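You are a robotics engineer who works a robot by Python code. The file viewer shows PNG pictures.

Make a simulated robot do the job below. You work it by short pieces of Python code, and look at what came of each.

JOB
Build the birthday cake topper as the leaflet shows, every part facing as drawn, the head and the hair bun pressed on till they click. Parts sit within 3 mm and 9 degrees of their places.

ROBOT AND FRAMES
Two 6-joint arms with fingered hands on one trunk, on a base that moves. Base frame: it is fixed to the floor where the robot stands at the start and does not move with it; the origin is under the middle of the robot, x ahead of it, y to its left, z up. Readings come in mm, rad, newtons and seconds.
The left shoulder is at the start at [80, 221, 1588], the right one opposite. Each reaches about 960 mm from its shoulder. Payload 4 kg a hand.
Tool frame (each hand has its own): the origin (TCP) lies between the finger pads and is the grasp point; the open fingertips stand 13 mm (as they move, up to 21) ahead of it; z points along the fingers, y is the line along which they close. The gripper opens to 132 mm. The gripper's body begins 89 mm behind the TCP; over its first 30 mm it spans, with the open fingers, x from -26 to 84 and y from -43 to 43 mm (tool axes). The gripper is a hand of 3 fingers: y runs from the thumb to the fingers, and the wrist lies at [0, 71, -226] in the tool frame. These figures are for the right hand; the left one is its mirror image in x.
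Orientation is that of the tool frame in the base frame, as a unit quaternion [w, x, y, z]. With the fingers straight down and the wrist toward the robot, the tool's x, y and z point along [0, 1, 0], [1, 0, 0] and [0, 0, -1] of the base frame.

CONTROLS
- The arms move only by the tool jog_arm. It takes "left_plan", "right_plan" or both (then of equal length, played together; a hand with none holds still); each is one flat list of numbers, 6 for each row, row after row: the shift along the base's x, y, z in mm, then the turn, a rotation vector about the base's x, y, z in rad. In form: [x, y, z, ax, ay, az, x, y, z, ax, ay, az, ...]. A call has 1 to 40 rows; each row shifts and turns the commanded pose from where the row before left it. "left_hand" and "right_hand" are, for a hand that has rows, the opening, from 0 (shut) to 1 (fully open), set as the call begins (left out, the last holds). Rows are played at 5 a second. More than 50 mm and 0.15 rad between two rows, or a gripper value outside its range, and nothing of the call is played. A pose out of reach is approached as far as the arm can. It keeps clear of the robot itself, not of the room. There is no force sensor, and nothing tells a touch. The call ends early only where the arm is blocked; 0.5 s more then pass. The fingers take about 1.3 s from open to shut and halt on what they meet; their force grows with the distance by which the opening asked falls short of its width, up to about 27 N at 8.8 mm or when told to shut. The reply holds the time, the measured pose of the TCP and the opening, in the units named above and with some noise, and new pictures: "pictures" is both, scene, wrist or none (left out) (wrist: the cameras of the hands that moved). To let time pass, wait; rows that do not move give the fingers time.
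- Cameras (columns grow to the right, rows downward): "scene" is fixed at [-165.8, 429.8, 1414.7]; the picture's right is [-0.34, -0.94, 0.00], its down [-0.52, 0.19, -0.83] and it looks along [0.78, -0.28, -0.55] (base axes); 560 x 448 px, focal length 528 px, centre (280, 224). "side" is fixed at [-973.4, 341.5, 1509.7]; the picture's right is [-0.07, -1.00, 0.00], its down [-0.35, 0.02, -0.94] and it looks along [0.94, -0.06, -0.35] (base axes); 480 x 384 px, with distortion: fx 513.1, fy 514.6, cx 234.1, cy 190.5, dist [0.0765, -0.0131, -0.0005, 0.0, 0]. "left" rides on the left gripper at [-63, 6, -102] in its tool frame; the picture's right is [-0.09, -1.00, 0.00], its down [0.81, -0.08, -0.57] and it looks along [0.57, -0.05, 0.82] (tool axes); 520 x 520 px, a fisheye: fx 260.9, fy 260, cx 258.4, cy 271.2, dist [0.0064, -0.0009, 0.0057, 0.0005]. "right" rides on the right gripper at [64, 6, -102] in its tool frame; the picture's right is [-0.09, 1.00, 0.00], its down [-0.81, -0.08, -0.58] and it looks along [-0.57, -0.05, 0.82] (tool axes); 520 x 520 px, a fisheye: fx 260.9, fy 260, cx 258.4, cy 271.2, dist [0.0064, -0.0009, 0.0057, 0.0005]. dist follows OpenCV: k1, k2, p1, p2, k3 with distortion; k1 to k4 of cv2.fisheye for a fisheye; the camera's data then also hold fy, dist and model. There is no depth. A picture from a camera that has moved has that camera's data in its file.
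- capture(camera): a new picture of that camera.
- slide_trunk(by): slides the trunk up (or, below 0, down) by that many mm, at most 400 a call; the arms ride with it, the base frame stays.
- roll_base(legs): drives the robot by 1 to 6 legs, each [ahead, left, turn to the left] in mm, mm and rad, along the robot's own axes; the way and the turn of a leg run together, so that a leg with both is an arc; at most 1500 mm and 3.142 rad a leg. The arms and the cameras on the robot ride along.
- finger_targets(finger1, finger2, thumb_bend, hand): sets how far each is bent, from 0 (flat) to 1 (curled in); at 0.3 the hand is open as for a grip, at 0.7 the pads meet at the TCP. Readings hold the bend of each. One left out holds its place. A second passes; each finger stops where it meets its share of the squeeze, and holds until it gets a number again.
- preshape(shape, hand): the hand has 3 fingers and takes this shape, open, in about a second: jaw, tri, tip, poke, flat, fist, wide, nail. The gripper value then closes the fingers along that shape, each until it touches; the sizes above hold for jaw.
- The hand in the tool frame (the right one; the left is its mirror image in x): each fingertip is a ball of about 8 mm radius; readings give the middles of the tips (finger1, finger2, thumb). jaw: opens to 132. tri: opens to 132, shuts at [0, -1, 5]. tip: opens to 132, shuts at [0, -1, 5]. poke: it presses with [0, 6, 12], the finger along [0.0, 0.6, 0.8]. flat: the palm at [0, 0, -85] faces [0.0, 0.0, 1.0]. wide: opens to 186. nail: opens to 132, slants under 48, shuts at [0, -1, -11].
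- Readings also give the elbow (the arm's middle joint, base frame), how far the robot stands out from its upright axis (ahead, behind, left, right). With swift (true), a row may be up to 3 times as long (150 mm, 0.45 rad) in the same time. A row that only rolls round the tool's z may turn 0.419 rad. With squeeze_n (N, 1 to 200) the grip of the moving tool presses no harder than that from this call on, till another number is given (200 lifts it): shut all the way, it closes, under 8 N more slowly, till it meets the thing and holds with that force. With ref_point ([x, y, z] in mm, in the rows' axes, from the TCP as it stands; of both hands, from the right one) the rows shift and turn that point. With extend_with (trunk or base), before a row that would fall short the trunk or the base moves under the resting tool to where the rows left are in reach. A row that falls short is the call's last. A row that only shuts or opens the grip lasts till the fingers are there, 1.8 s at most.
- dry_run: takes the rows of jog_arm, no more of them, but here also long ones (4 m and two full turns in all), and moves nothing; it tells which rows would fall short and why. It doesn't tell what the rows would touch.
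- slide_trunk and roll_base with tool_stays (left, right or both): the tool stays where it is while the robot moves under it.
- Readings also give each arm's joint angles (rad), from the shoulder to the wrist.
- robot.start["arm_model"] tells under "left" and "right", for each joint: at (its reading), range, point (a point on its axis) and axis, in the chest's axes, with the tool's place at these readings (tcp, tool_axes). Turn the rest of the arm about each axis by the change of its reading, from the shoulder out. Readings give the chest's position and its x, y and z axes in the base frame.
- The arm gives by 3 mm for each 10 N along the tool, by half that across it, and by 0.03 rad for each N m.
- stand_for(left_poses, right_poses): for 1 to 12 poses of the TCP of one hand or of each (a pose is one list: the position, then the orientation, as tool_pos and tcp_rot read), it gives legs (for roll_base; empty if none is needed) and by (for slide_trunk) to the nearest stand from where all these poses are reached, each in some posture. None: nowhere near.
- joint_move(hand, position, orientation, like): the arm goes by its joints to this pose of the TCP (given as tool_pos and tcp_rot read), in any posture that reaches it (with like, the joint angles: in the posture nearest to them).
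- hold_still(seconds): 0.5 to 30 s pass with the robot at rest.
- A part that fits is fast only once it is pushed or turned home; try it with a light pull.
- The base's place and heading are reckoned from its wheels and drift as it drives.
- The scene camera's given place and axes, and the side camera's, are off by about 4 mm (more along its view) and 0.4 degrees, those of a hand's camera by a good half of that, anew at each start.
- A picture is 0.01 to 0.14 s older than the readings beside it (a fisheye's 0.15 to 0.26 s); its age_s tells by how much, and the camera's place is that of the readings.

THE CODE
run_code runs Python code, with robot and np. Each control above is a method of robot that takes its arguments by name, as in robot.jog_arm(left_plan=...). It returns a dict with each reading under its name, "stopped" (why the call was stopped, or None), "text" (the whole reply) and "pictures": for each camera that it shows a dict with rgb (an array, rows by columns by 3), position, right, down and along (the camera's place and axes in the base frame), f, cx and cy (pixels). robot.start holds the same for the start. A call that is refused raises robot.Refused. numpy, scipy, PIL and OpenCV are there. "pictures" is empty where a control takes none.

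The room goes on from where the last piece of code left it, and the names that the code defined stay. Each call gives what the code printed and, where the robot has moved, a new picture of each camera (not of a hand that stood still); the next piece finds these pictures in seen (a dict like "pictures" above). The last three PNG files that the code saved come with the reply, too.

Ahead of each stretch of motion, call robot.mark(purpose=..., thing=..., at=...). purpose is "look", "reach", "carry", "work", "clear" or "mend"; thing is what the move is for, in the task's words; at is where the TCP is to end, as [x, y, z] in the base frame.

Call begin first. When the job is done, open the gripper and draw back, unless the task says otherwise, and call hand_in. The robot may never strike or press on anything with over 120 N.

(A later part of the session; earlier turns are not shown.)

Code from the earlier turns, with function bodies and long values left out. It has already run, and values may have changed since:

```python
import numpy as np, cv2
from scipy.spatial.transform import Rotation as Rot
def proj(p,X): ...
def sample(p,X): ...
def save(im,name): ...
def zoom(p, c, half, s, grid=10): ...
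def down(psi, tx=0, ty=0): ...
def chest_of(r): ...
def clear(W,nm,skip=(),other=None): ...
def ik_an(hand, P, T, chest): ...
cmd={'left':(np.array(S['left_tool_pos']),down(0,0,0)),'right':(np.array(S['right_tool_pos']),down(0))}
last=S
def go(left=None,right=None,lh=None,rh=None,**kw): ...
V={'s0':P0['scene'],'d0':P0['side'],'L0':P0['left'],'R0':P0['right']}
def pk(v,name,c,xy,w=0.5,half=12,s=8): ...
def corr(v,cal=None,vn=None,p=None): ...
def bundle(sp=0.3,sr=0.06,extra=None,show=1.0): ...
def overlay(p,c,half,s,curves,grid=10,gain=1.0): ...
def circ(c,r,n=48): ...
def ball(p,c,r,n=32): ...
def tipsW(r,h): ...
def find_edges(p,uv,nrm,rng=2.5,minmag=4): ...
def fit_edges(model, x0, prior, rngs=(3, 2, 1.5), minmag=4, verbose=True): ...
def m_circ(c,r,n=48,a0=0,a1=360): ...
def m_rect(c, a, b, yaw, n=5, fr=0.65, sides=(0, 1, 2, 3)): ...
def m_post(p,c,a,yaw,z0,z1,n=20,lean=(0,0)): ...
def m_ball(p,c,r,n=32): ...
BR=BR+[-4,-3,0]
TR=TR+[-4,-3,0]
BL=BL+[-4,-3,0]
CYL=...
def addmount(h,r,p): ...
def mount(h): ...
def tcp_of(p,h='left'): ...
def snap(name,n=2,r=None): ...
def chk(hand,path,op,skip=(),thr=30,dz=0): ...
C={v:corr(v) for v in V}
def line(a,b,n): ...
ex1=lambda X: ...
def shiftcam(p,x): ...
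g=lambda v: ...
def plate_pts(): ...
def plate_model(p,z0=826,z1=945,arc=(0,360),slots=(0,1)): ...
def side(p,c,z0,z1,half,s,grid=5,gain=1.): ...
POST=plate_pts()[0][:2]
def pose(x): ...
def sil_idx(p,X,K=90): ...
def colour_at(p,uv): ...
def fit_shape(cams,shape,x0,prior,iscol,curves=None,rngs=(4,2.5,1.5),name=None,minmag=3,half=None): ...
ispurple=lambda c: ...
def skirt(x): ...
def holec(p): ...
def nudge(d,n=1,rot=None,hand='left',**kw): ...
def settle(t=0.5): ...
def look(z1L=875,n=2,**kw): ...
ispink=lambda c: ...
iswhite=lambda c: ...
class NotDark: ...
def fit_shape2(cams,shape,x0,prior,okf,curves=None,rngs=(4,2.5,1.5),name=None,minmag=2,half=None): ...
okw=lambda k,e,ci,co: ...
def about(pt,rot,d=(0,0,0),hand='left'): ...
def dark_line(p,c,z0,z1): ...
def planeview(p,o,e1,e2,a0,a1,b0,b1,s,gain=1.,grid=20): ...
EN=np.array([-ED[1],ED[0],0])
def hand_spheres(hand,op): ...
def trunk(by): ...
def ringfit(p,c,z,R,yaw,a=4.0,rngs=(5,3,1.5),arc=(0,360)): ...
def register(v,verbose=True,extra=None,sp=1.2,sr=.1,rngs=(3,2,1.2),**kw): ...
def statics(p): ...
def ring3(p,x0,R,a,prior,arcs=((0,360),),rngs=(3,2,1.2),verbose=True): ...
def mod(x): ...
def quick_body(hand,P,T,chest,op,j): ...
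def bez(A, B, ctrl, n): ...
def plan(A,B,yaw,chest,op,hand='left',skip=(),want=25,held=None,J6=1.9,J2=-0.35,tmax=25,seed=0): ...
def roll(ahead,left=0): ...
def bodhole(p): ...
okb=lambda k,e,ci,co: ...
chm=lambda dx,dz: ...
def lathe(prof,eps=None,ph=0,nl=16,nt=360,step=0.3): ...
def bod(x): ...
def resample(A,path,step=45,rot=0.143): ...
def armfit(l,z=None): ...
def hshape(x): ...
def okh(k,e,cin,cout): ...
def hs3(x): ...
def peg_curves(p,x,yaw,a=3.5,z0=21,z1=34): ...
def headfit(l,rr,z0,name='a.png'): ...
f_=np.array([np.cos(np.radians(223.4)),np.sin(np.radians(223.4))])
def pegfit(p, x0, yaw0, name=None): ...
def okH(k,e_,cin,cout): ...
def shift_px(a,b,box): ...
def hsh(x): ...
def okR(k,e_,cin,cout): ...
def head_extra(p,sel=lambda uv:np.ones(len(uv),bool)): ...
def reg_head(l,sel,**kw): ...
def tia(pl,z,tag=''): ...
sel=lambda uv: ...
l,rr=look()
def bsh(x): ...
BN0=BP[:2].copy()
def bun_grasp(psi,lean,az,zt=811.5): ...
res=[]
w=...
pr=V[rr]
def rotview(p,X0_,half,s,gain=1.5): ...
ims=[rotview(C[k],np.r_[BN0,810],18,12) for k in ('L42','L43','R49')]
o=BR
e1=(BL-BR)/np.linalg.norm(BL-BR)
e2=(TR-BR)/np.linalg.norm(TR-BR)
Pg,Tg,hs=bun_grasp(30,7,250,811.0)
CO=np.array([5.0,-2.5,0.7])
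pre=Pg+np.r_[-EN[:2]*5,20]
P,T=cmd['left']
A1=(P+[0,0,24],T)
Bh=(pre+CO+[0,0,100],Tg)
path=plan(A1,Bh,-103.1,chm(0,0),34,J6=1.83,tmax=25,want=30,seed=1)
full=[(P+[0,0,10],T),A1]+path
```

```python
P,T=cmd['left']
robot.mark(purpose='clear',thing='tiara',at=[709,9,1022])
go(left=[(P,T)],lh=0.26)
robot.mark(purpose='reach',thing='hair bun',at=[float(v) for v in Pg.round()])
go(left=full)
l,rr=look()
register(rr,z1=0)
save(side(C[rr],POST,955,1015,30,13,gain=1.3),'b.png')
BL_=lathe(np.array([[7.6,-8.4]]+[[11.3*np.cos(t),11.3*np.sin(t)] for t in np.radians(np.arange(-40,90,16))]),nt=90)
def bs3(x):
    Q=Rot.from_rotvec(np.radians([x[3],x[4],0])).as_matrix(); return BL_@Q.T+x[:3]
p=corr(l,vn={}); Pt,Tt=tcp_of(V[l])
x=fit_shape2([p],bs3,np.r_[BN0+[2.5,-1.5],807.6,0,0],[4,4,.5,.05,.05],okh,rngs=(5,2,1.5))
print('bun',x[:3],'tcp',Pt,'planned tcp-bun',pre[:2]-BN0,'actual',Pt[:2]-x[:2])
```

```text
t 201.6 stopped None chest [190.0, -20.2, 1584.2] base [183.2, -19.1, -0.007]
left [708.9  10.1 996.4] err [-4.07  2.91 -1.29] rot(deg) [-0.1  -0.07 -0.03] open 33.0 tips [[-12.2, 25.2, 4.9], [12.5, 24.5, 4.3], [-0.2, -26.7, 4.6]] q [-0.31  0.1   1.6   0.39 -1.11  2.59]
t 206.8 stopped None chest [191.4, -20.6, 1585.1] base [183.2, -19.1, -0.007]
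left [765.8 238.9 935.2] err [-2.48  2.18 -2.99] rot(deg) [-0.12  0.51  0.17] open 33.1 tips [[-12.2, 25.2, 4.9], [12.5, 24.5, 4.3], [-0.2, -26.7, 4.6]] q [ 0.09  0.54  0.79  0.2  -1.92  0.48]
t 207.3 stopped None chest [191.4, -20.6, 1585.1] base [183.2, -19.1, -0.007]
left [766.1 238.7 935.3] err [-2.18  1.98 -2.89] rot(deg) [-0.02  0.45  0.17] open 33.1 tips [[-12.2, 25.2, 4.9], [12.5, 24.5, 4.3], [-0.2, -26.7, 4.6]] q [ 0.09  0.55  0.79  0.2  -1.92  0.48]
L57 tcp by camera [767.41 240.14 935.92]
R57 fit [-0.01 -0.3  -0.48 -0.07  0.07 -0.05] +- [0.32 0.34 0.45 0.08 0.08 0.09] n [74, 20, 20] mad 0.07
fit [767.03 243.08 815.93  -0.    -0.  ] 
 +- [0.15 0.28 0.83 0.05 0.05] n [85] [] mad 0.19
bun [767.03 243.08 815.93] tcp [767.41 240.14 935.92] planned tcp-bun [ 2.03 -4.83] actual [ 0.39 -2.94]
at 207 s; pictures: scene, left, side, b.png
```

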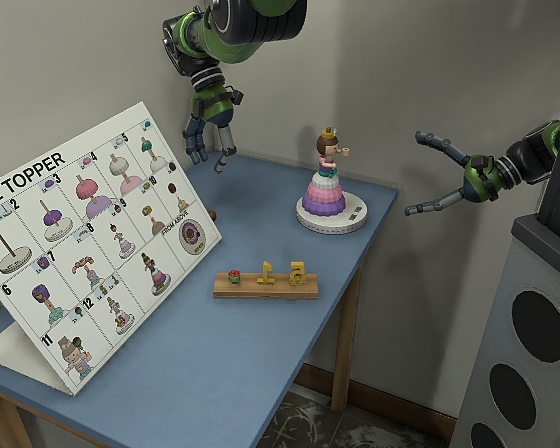

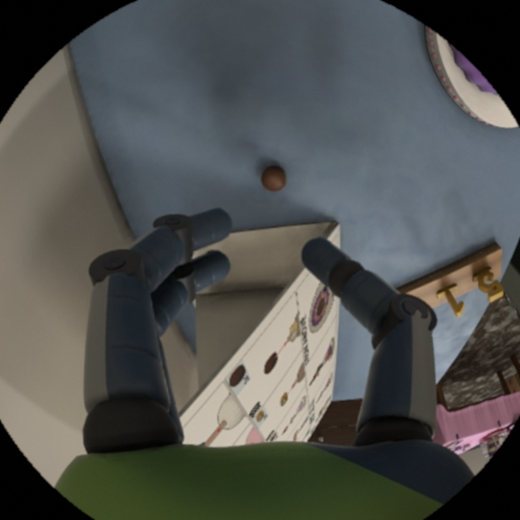

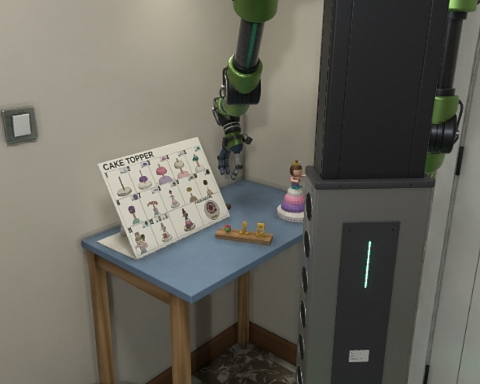

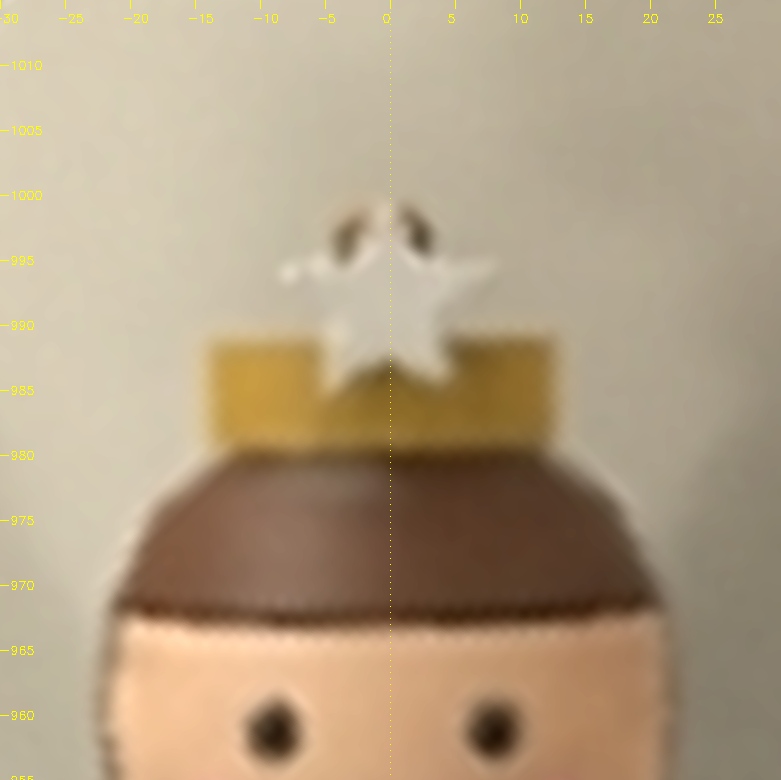

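```python
pl=shiftcam(corr(l,vn={}),np.r_[-3.5,1.5,0,0,0,0])
edge=np.array([BR+(TR-BR)*t for t in np.linspace(0,1,15)]); bot=np.array([BR+(BL-BR)*t for t in np.linspace(0,.8,12)])
save(overlay(pl,(270,300),170,2.5,[edge,bot,np.r_[BN0,808][None]],20),'a.png')
```

```text
at 207 s; pictures: a.png
```

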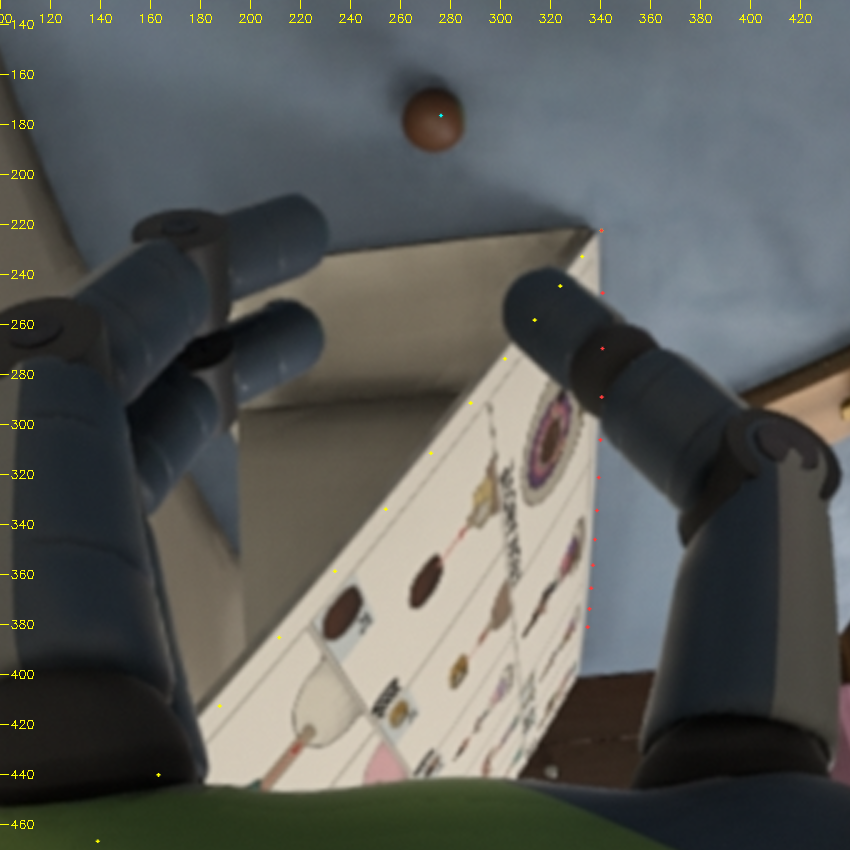

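```python
l57=l
trunk(-100)
l,rr=look()
register(rr,z1=0)
p=corr(l,vn={}); Pt,Tt=tcp_of(V[l]); p0=corr(l57,vn={})
def bs4(x): return BL_*x[3]+x[:3]
x=fit_shape2([p,p0],bs4,np.r_[BN0+[5,-2],809,1],[4,4,4,.1],okh,rngs=(6,3,1.5),name='a.png')
print('bun',x,'tool',(x[:3]-Pt)@Tt,'diff',x[:3]-Pt)
save(side(C[rr],BN0,790,880,55,8,gain=1.3),'b.png')
```

```text
t 208.9 stopped None chest [191.0, -20.2, 1486.8] base [183.2, -19.1, -0.007]
left [766.  239.2 837. ] err [-2.28  2.48 -1.19] rot(deg) [-0.02  0.45  0.17] open 33.1 tips [[-12.2, 25.2, 4.9], [12.5, 24.5, 4.3], [-0.2, -26.7, 4.6]] q [ 0.09  0.55  0.79  0.2  -1.92  0.48]
right [ 600.7 -133.6  825.9] err [-1.3  1.   0.3] rot(deg) [-0.04  0.21 -0.16] open 132.0 tips [[12.6, 73.9, 4.8], [-11.4, 74.4, 5.3], [-0.1, -74.9, 3.6]] q [ 0.37 -0.2   1.24  0.97 -1.42 -1.15]
t 209.4 stopped None chest [190.9, -20.3, 1487.1] base [183.2, -19.1, -0.007]
left [765.8 239.6 836.7] err [-2.48  2.88 -1.49] rot(deg) [-0.02  0.45  0.17] open 33.1 tips [[-12.2, 25.2, 4.9], [12.5, 24.5, 4.3], [-0.2, -26.7, 4.6]] q [ 0.09  0.55  0.79  0.2  -1.91  0.48]
L58 tcp by camera [766.62 240.21 836.53]
R58 fit [-0.76 -0.75 -0.05  0.05  0.13 -0.04] +- [0.29 0.32 0.29 0.05 0.06 0.09] n [71, 20, 20] mad 0.10
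fit [765.38 245.24 807.93   1.05] 
 +- [0.09 0.14 0.33 0.  ] n [86, 80] [] mad 0.29
bun [765.38 245.24 807.93   1.05] tool [ 2.61 -1.04 28.93] diff [ -1.24   5.04 -28.6 ]
at 209 s; pictures: scene, right, left, side, a.png, b.png
```

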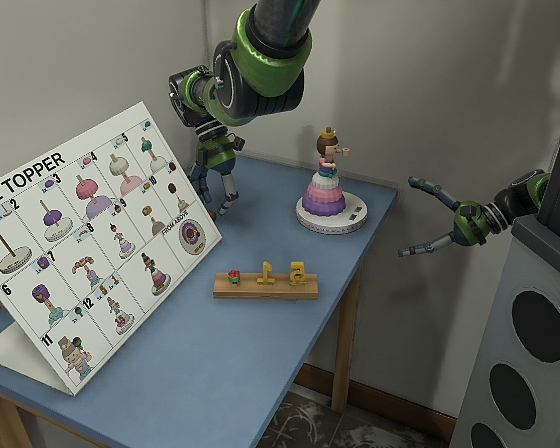

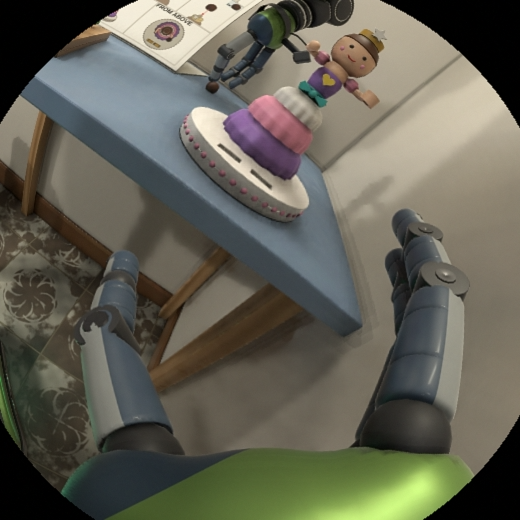

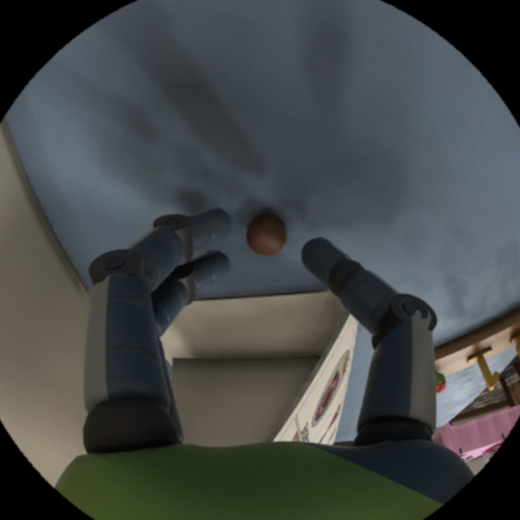

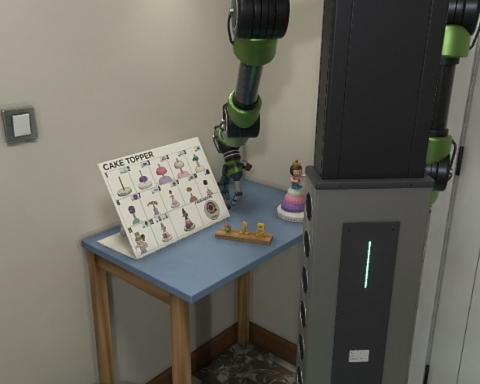

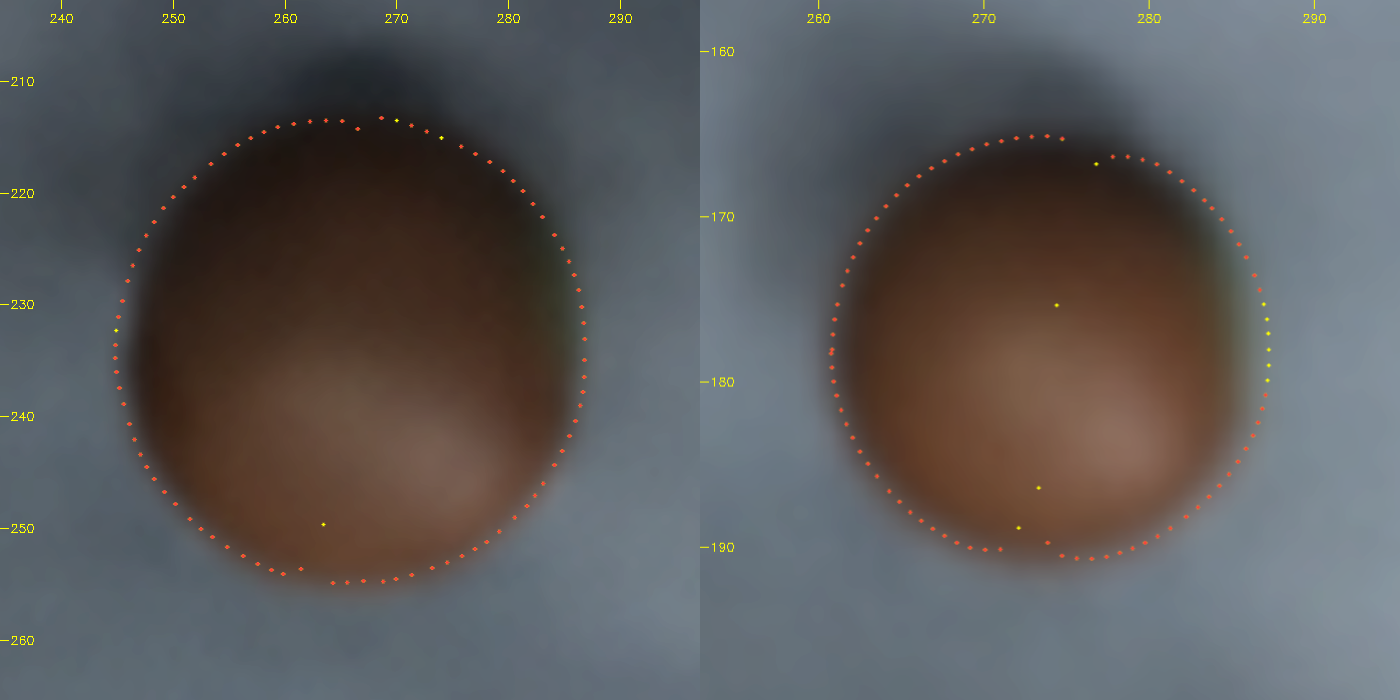

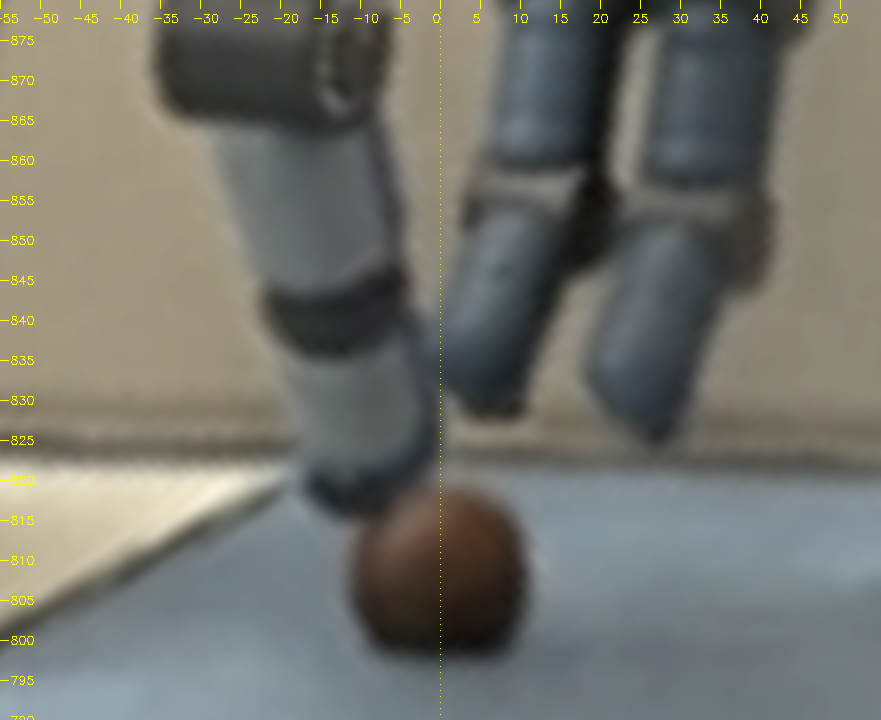

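```python
BPROF=np.array([[8.4,0],[10,2.5],[10.9,5.5],[11.2,8.5],[10.7,12],[8.6,15.7],[5,18.7],[0.3,20.2]])-[0,8.6]
BL_=lathe(BPROF,nt=90)
x=fit_shape2([p],bs3,np.r_[x[:3],0,0],[4,4,.3,.05,.05],okh,rngs=(3,2,1.5))
bt=(x[:3]-Pt)@Tt; print('tool',bt)
d=Tt@(bt-np.array([0,1.5,10.4])); print(d)
P,T=cmd['left']; d[2]=-18.6
go(left=[(P+d*[.7,.7,.45],T),(P+d*[1,1,.8],T),(P+d,T)])
l,rr=look()
register(rr,z1=0)
p=corr(l,vn={}); Pt,Tt=tcp_of(V[l])
x=fit_shape2([p],bs3,np.r_[Pt+Tt@[0,1.5,10.4],0,0],[4,4,2,.05,.05],okh,rngs=(5,2,1.5),name='a.png')
print('tool',(x[:3]-Pt)@Tt,x[:3])
save(side(C[rr],BN0,790,860,45,10,gain=1.3),'b.png')
```

```text
fit [766.99 242.05 814.12  -0.    -0.  ] 
 +- [0.1  0.17 0.32 0.05 0.05] n [87] [] mad 0.32
tool [-0.44 -0.71 22.47]
[ -1.27  -0.1  -12.22]
t 210.5 stopped None chest [190.8, -20.2, 1487.1] base [183.2, -19.1, -0.007]
left [763.3 239.1 819.2] err [-3.71  2.49 -0.39] rot(deg) [-0.12  0.51  0.17] open 33.1 tips [[-12.2, 25.2, 4.9], [12.5, 24.5, 4.3], [-0.2, -26.7, 4.6]] q [ 0.09  0.58  0.67  0.19 -1.83  0.46]
t 211.0 stopped None chest [190.8, -20.3, 1487.1] base [183.2, -19.1, -0.007]
left [763.6 238.9 819.3] err [-3.41  2.29 -0.29] rot(deg) [-0.02  0.45  0.17] open 33.1 tips [[-12.2, 25.2, 4.9], [12.5, 24.5, 4.3], [-0.2, -26.7, 4.6]] q [ 0.09  0.58  0.67  0.19 -1.83  0.46]
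L59 tcp by camera [766.42 239.96 817.93]
R59 fit [-0.45 -0.69 -0.08  0.03  0.15 -0.08] +- [0.29 0.35 0.29 0.05 0.06 0.09] n [70, 20, 20] mad 0.09
fit [766.95 242.42 812.4   -0.    -0.  ] 
 +- [0.08 0.16 0.23 0.05 0.05] n [83] [] mad 0.26
tool [1.38 1.21 5.8 ] [766.95 242.42 812.4 ]
at 211 s; pictures: scene, left, side, a.png, b.png
```

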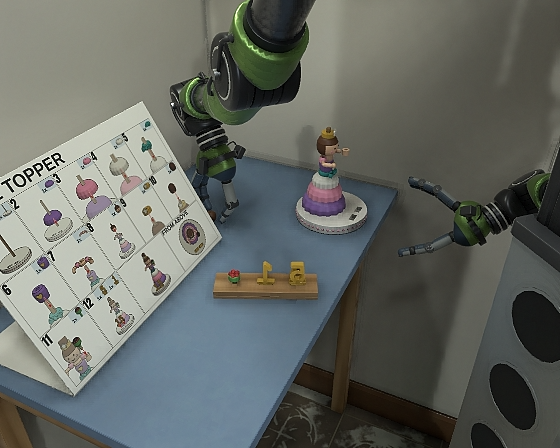

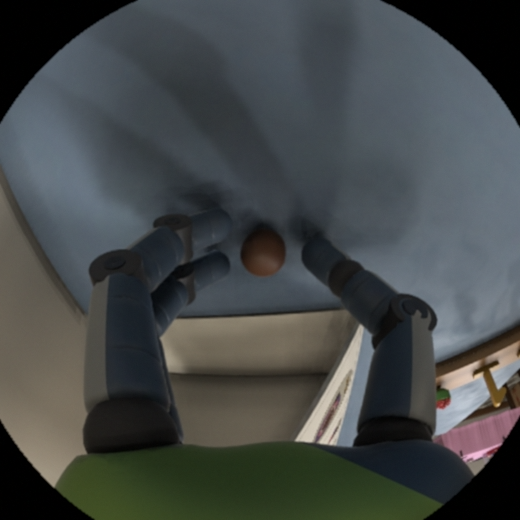

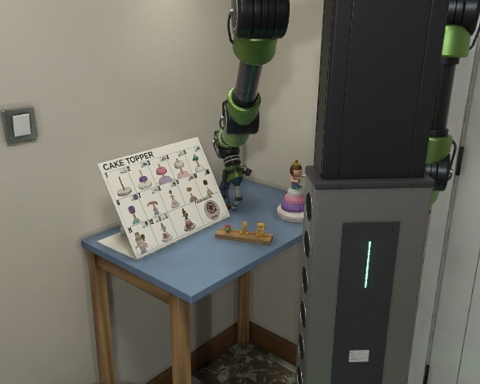

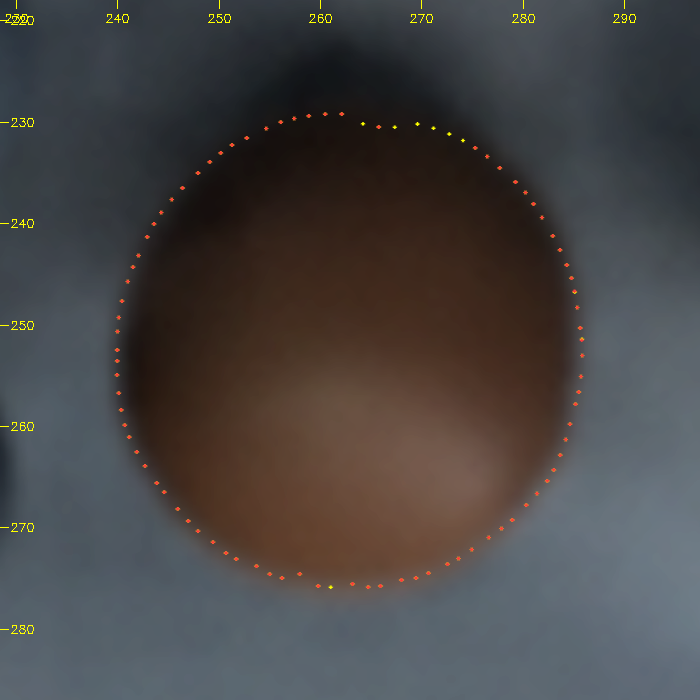

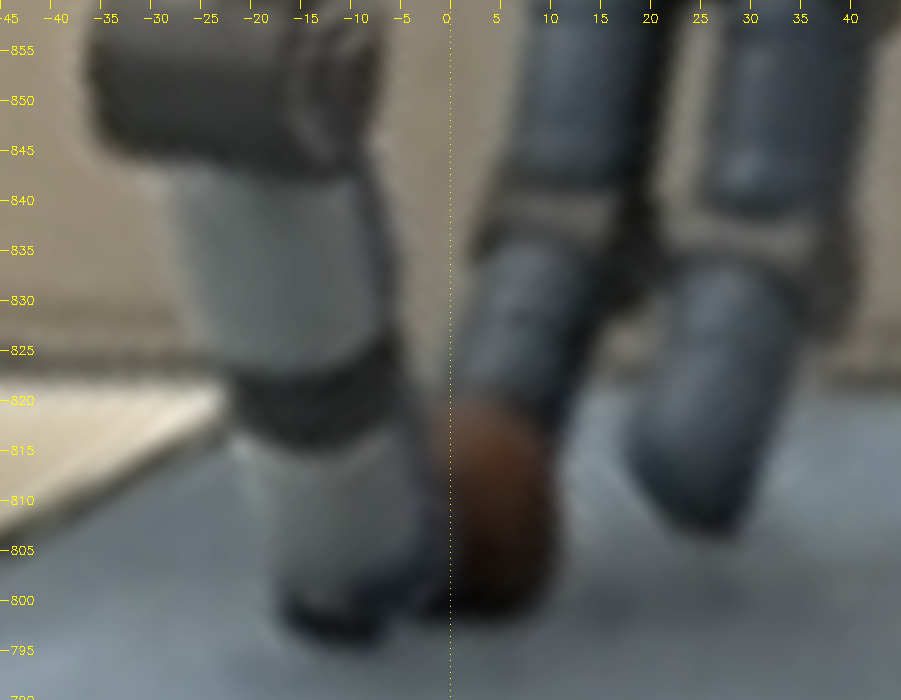

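```python
def bs5(x,z): return BL_*x[2]+[x[0],x[1],z]
for k in (l57,'L58',l):
    pk=corr(k,vn={}); Pk,Tk=tcp_of(V[k])
    x=fit_shape2([pk],lambda x:bs5(x,807.8),np.r_[765.4,245.2,1.04],[4,4,.1],okh,rngs=(6,3,1.5)); bt=(np.r_[x[:2],807.8]-Pk)@Tk; print(k,'tool',bt)
# right camera check of the lateral place of the hand: fingertips
Pr=np.array(last['left_tool_pos']); print(Pr,Pk,tipsW(last,'left'))
```

```text
fit [765.62 245.57   1.04] 
 +- [0.05 0.06 0.  ] n [87] [] mad 0.16
L57 tool [ -4.9   -9.91 127.77]
fit [765.05 245.4    1.05] 
 +- [0.05 0.05 0.  ] n [87] [] mad 0.32
L58 tool [ 2.9  -1.25 29.07]
fit [765.32 245.3    1.05] 
 +- [0.04 0.05 0.  ] n [84] [] mad 0.25
L59 tool [ 4.3   0.83 10.64]
[763.6 238.9 819.3] [766.42 239.96 817.93] [[791.66 241.5  815.61]
 [778.6  262.32 818.17]
 [740.8  225.98 812.41]]
at 211 s; pictures: none, as the robot has not moved
```

```python
P,T=cmd['left']; d=T@np.array([4.2,-0.5,0]); d[2]=0
nudge(d)
l,rr=look()
pk=corr(l,vn={}); Pk,Tk=tcp_of(V[l])
x=fit_shape2([pk],lambda x:bs5(x,807.8),np.r_[765.4,245.2,1.04],[4,4,.1],okh,rngs=(6,3,1.5)); bt=(np.r_[x[:2],807.8]-Pk)@Tk; print('tool',bt)
register(rr,z1=0)
save(side(C[rr],BN0,790,860,45,10,gain=1.3),'b.png')
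save(zoom(V[l],(262,250),70,6),'a.png')
```

```text
t 211.9 stopped None chest [190.8, -20.3, 1487.1] base [183.2, -19.1, -0.007]
left [762.5 243.5 817.4] err [-1.97  3.51 -2.19] rot(deg) [-0.02  0.45  0.17] open 33.1 tips [[-12.2, 25.2, 4.9], [12.5, 24.5, 4.3], [-0.2, -26.7, 4.6]] q [ 0.1   0.57  0.69  0.19 -1.84  0.46]
t 212.4 stopped None chest [190.7, -20.2, 1487.1] base [183.2, -19.1, -0.007]
left [762.3 243.5 817.3] err [-2.17  3.51 -2.29] rot(deg) [-0.02  0.45  0.17] open 33.1 tips [[-12.2, 25.2, 4.9], [12.5, 24.5, 4.3], [-0.2, -26.7, 4.6]] q [ 0.1   0.57  0.69  0.19 -1.84  0.46]
L60 tcp by camera [763.99 243.5  818.07]
fit [765.18 245.9    1.05] 
 +- [0.03 0.04 0.  ] n [83] [] mad 0.23
tool [ 0.63  1.33 10.51]
R60 fit [-0.52 -0.71 -0.01  0.03  0.14 -0.09] +- [0.3  0.35 0.3  0.05 0.06 0.1 ] n [69, 20, 20] mad 0.10
at 212 s; pictures: scene, left, side, b.png, a.png
```

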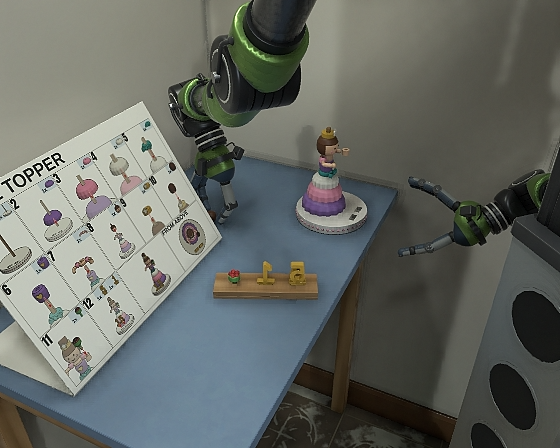

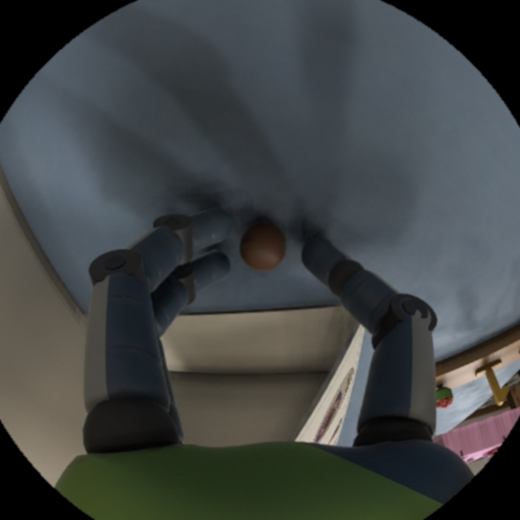

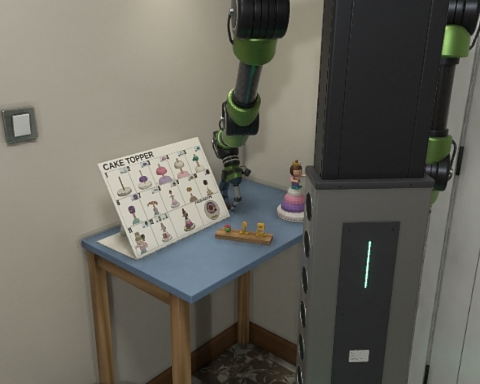

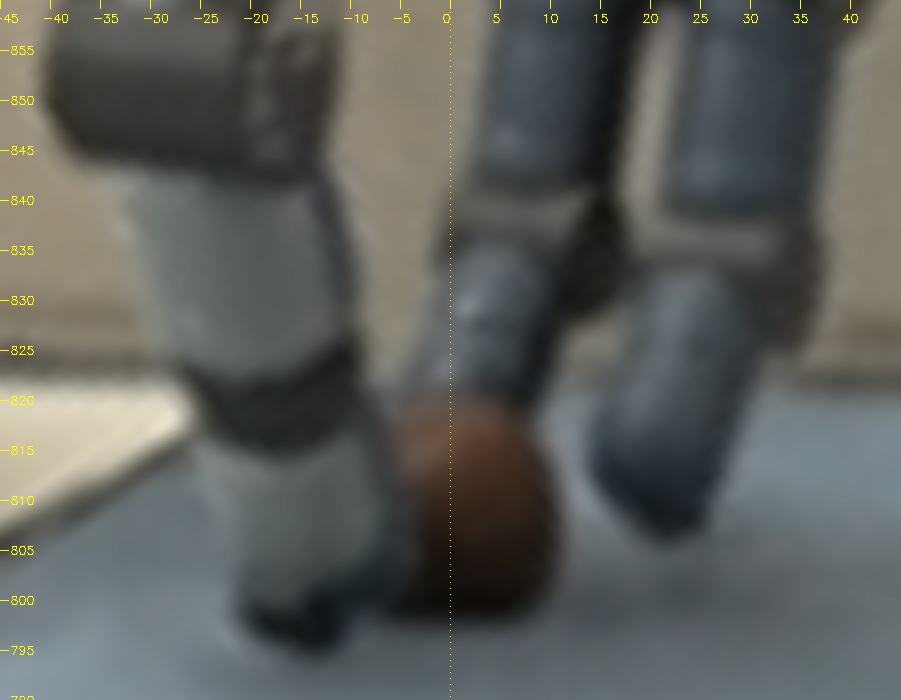

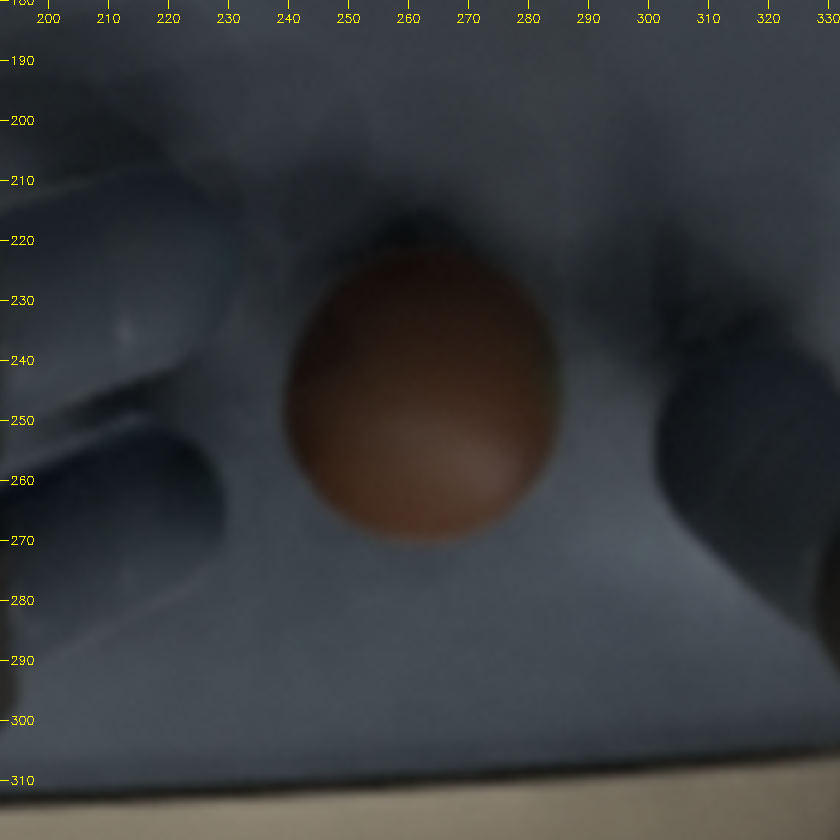

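```python
l60=l; P,T=cmd['left']
go(left=[(P,T)],lh=0,squeeze_n=6)
l,rr=look()
pk=corr(l,vn={}); Pk,Tk=tcp_of(V[l])
register(rr,z1=0)
save(side(C[rr],BN0,790,860,45,10,gain=1.3),'b.png')
save(np.clip(np.hstack([zoom(V[l60],(262,250),50,6),zoom(V[l],(262,250),50,6)])*1.5,0,255).astype(np.uint8),'a.png')
```

```text
t 213.8 stopped None chest [190.6, -20.3, 1487.1] base [183.2, -19.1, -0.007]
left [762.3 243.4 817.5] err [-2.17  3.41 -2.09] rot(deg) [-0.02  0.45  0.17] open 12.5 tips [[-11.7, 16.7, 5.3], [10.8, 16.6, 6.3], [-0.4, -14.1, 3.7]] q [ 0.1   0.57  0.69  0.19 -1.84  0.46]
t 214.3 stopped None chest [190.6, -20.3, 1487.1] base [183.2, -19.1, -0.007]
left [762.3 243.4 817.4] err [-2.17  3.41 -2.19] rot(deg) [-0.02  0.45  0.17] open 13.1 tips [[-11.7, 16.7, 5.3], [10.8, 16.6, 6.3], [-0.4, -14.1, 3.7]] q [ 0.1   0.57  0.69  0.19 -1.84  0.46]
L61 tcp by camera [763.99 243.52 818.28]
R61 fit [-0.5  -0.76 -0.02  0.03  0.16 -0.09] +- [0.3  0.36 0.3  0.05 0.06 0.1 ] n [69, 20, 20] mad 0.10
at 214 s; pictures: scene, left, side, b.png, a.png
```

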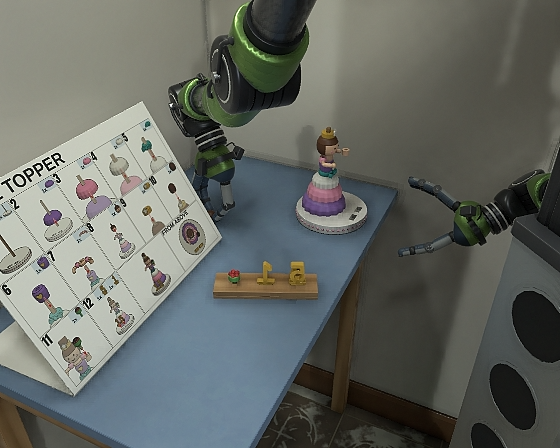

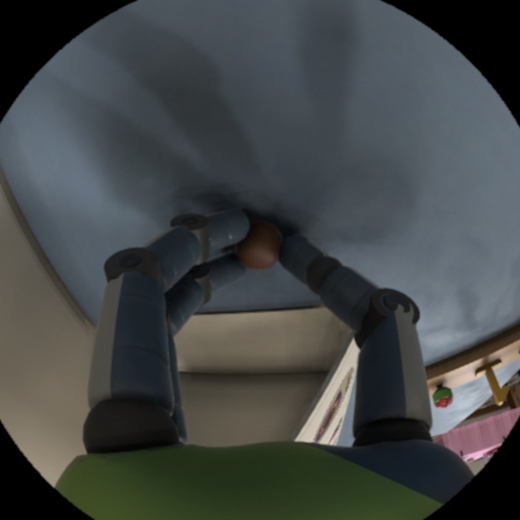

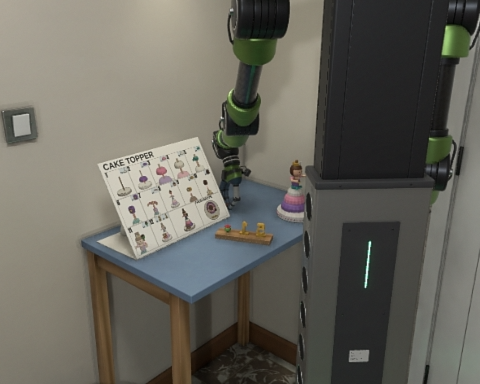

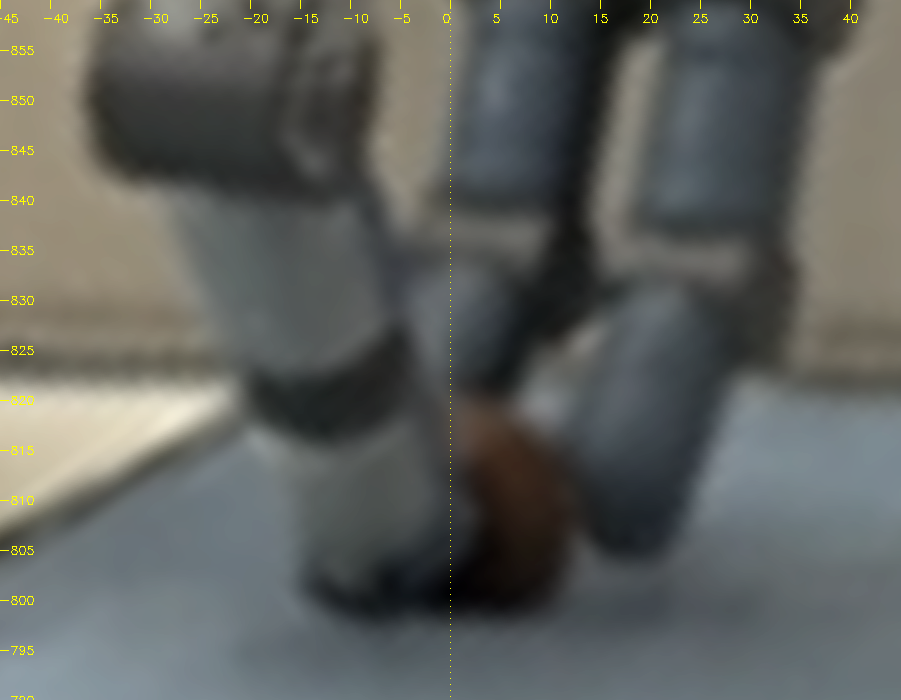

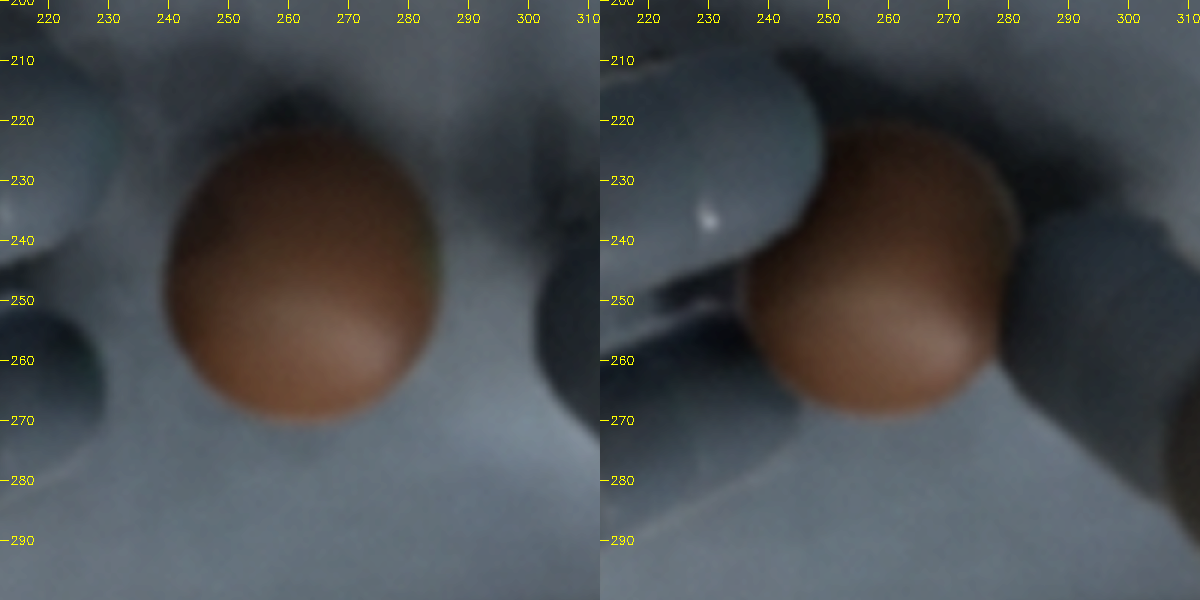

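```python
robot.mark(purpose='carry',thing='hair bun',at=[710,8,1008])
l61=l; P,T=cmd['left']
go(left=[(P+[0,0,5],T),(P+np.r_[-EN[:2]*2,12],T),(P+np.r_[-EN[:2]*5,20],T)])
l,rr=look(n=4)
register(rr,z1=0)
save(side(C[rr],BN0-EN[:2]*5,805,865,35,13,gain=1.5),'b.png')
save(np.clip(np.hstack([zoom(V[l61],(262,250),50,6),zoom(V[l],(262,250),50,6)])*1.5,0,255).astype(np.uint8),'a.png')
```

```text
t 215.6 stopped None chest [190.8, -20.2, 1487.1] base [183.2, -19.1, -0.007]
left [766.5 237.  836.9] err [-1.49  0.56 -2.69] rot(deg) [-0.02  0.45  0.17] open 12.6 tips [[-11.7, 16.7, 5.3], [10.8, 16.6, 6.3], [-0.4, -14.1, 3.7]] q [ 0.09  0.55  0.79  0.2  -1.92  0.48]
t 216.1 stopped None chest [190.7, -20.3, 1487.1] base [183.2, -19.1, -0.007]
left [766.4 236.8 837.1] err [-1.59  0.36 -2.49] rot(deg) [-0.02  0.45  0.17] open 12.4 tips [[-11.7, 16.7, 5.3], [10.8, 16.6, 6.3], [-0.4, -14.1, 3.7]] q [ 0.09  0.54  0.79  0.2  -1.92  0.48]
L62 tcp by camera [766.04 238.71 838.59]
R62 fit [-0.49 -0.76 -0.04  0.03  0.14 -0.08] +- [0.3  0.35 0.29 0.05 0.06 0.09] n [70, 20, 20] mad 0.10
at 216 s; pictures: scene, left, side, b.png, a.png
```

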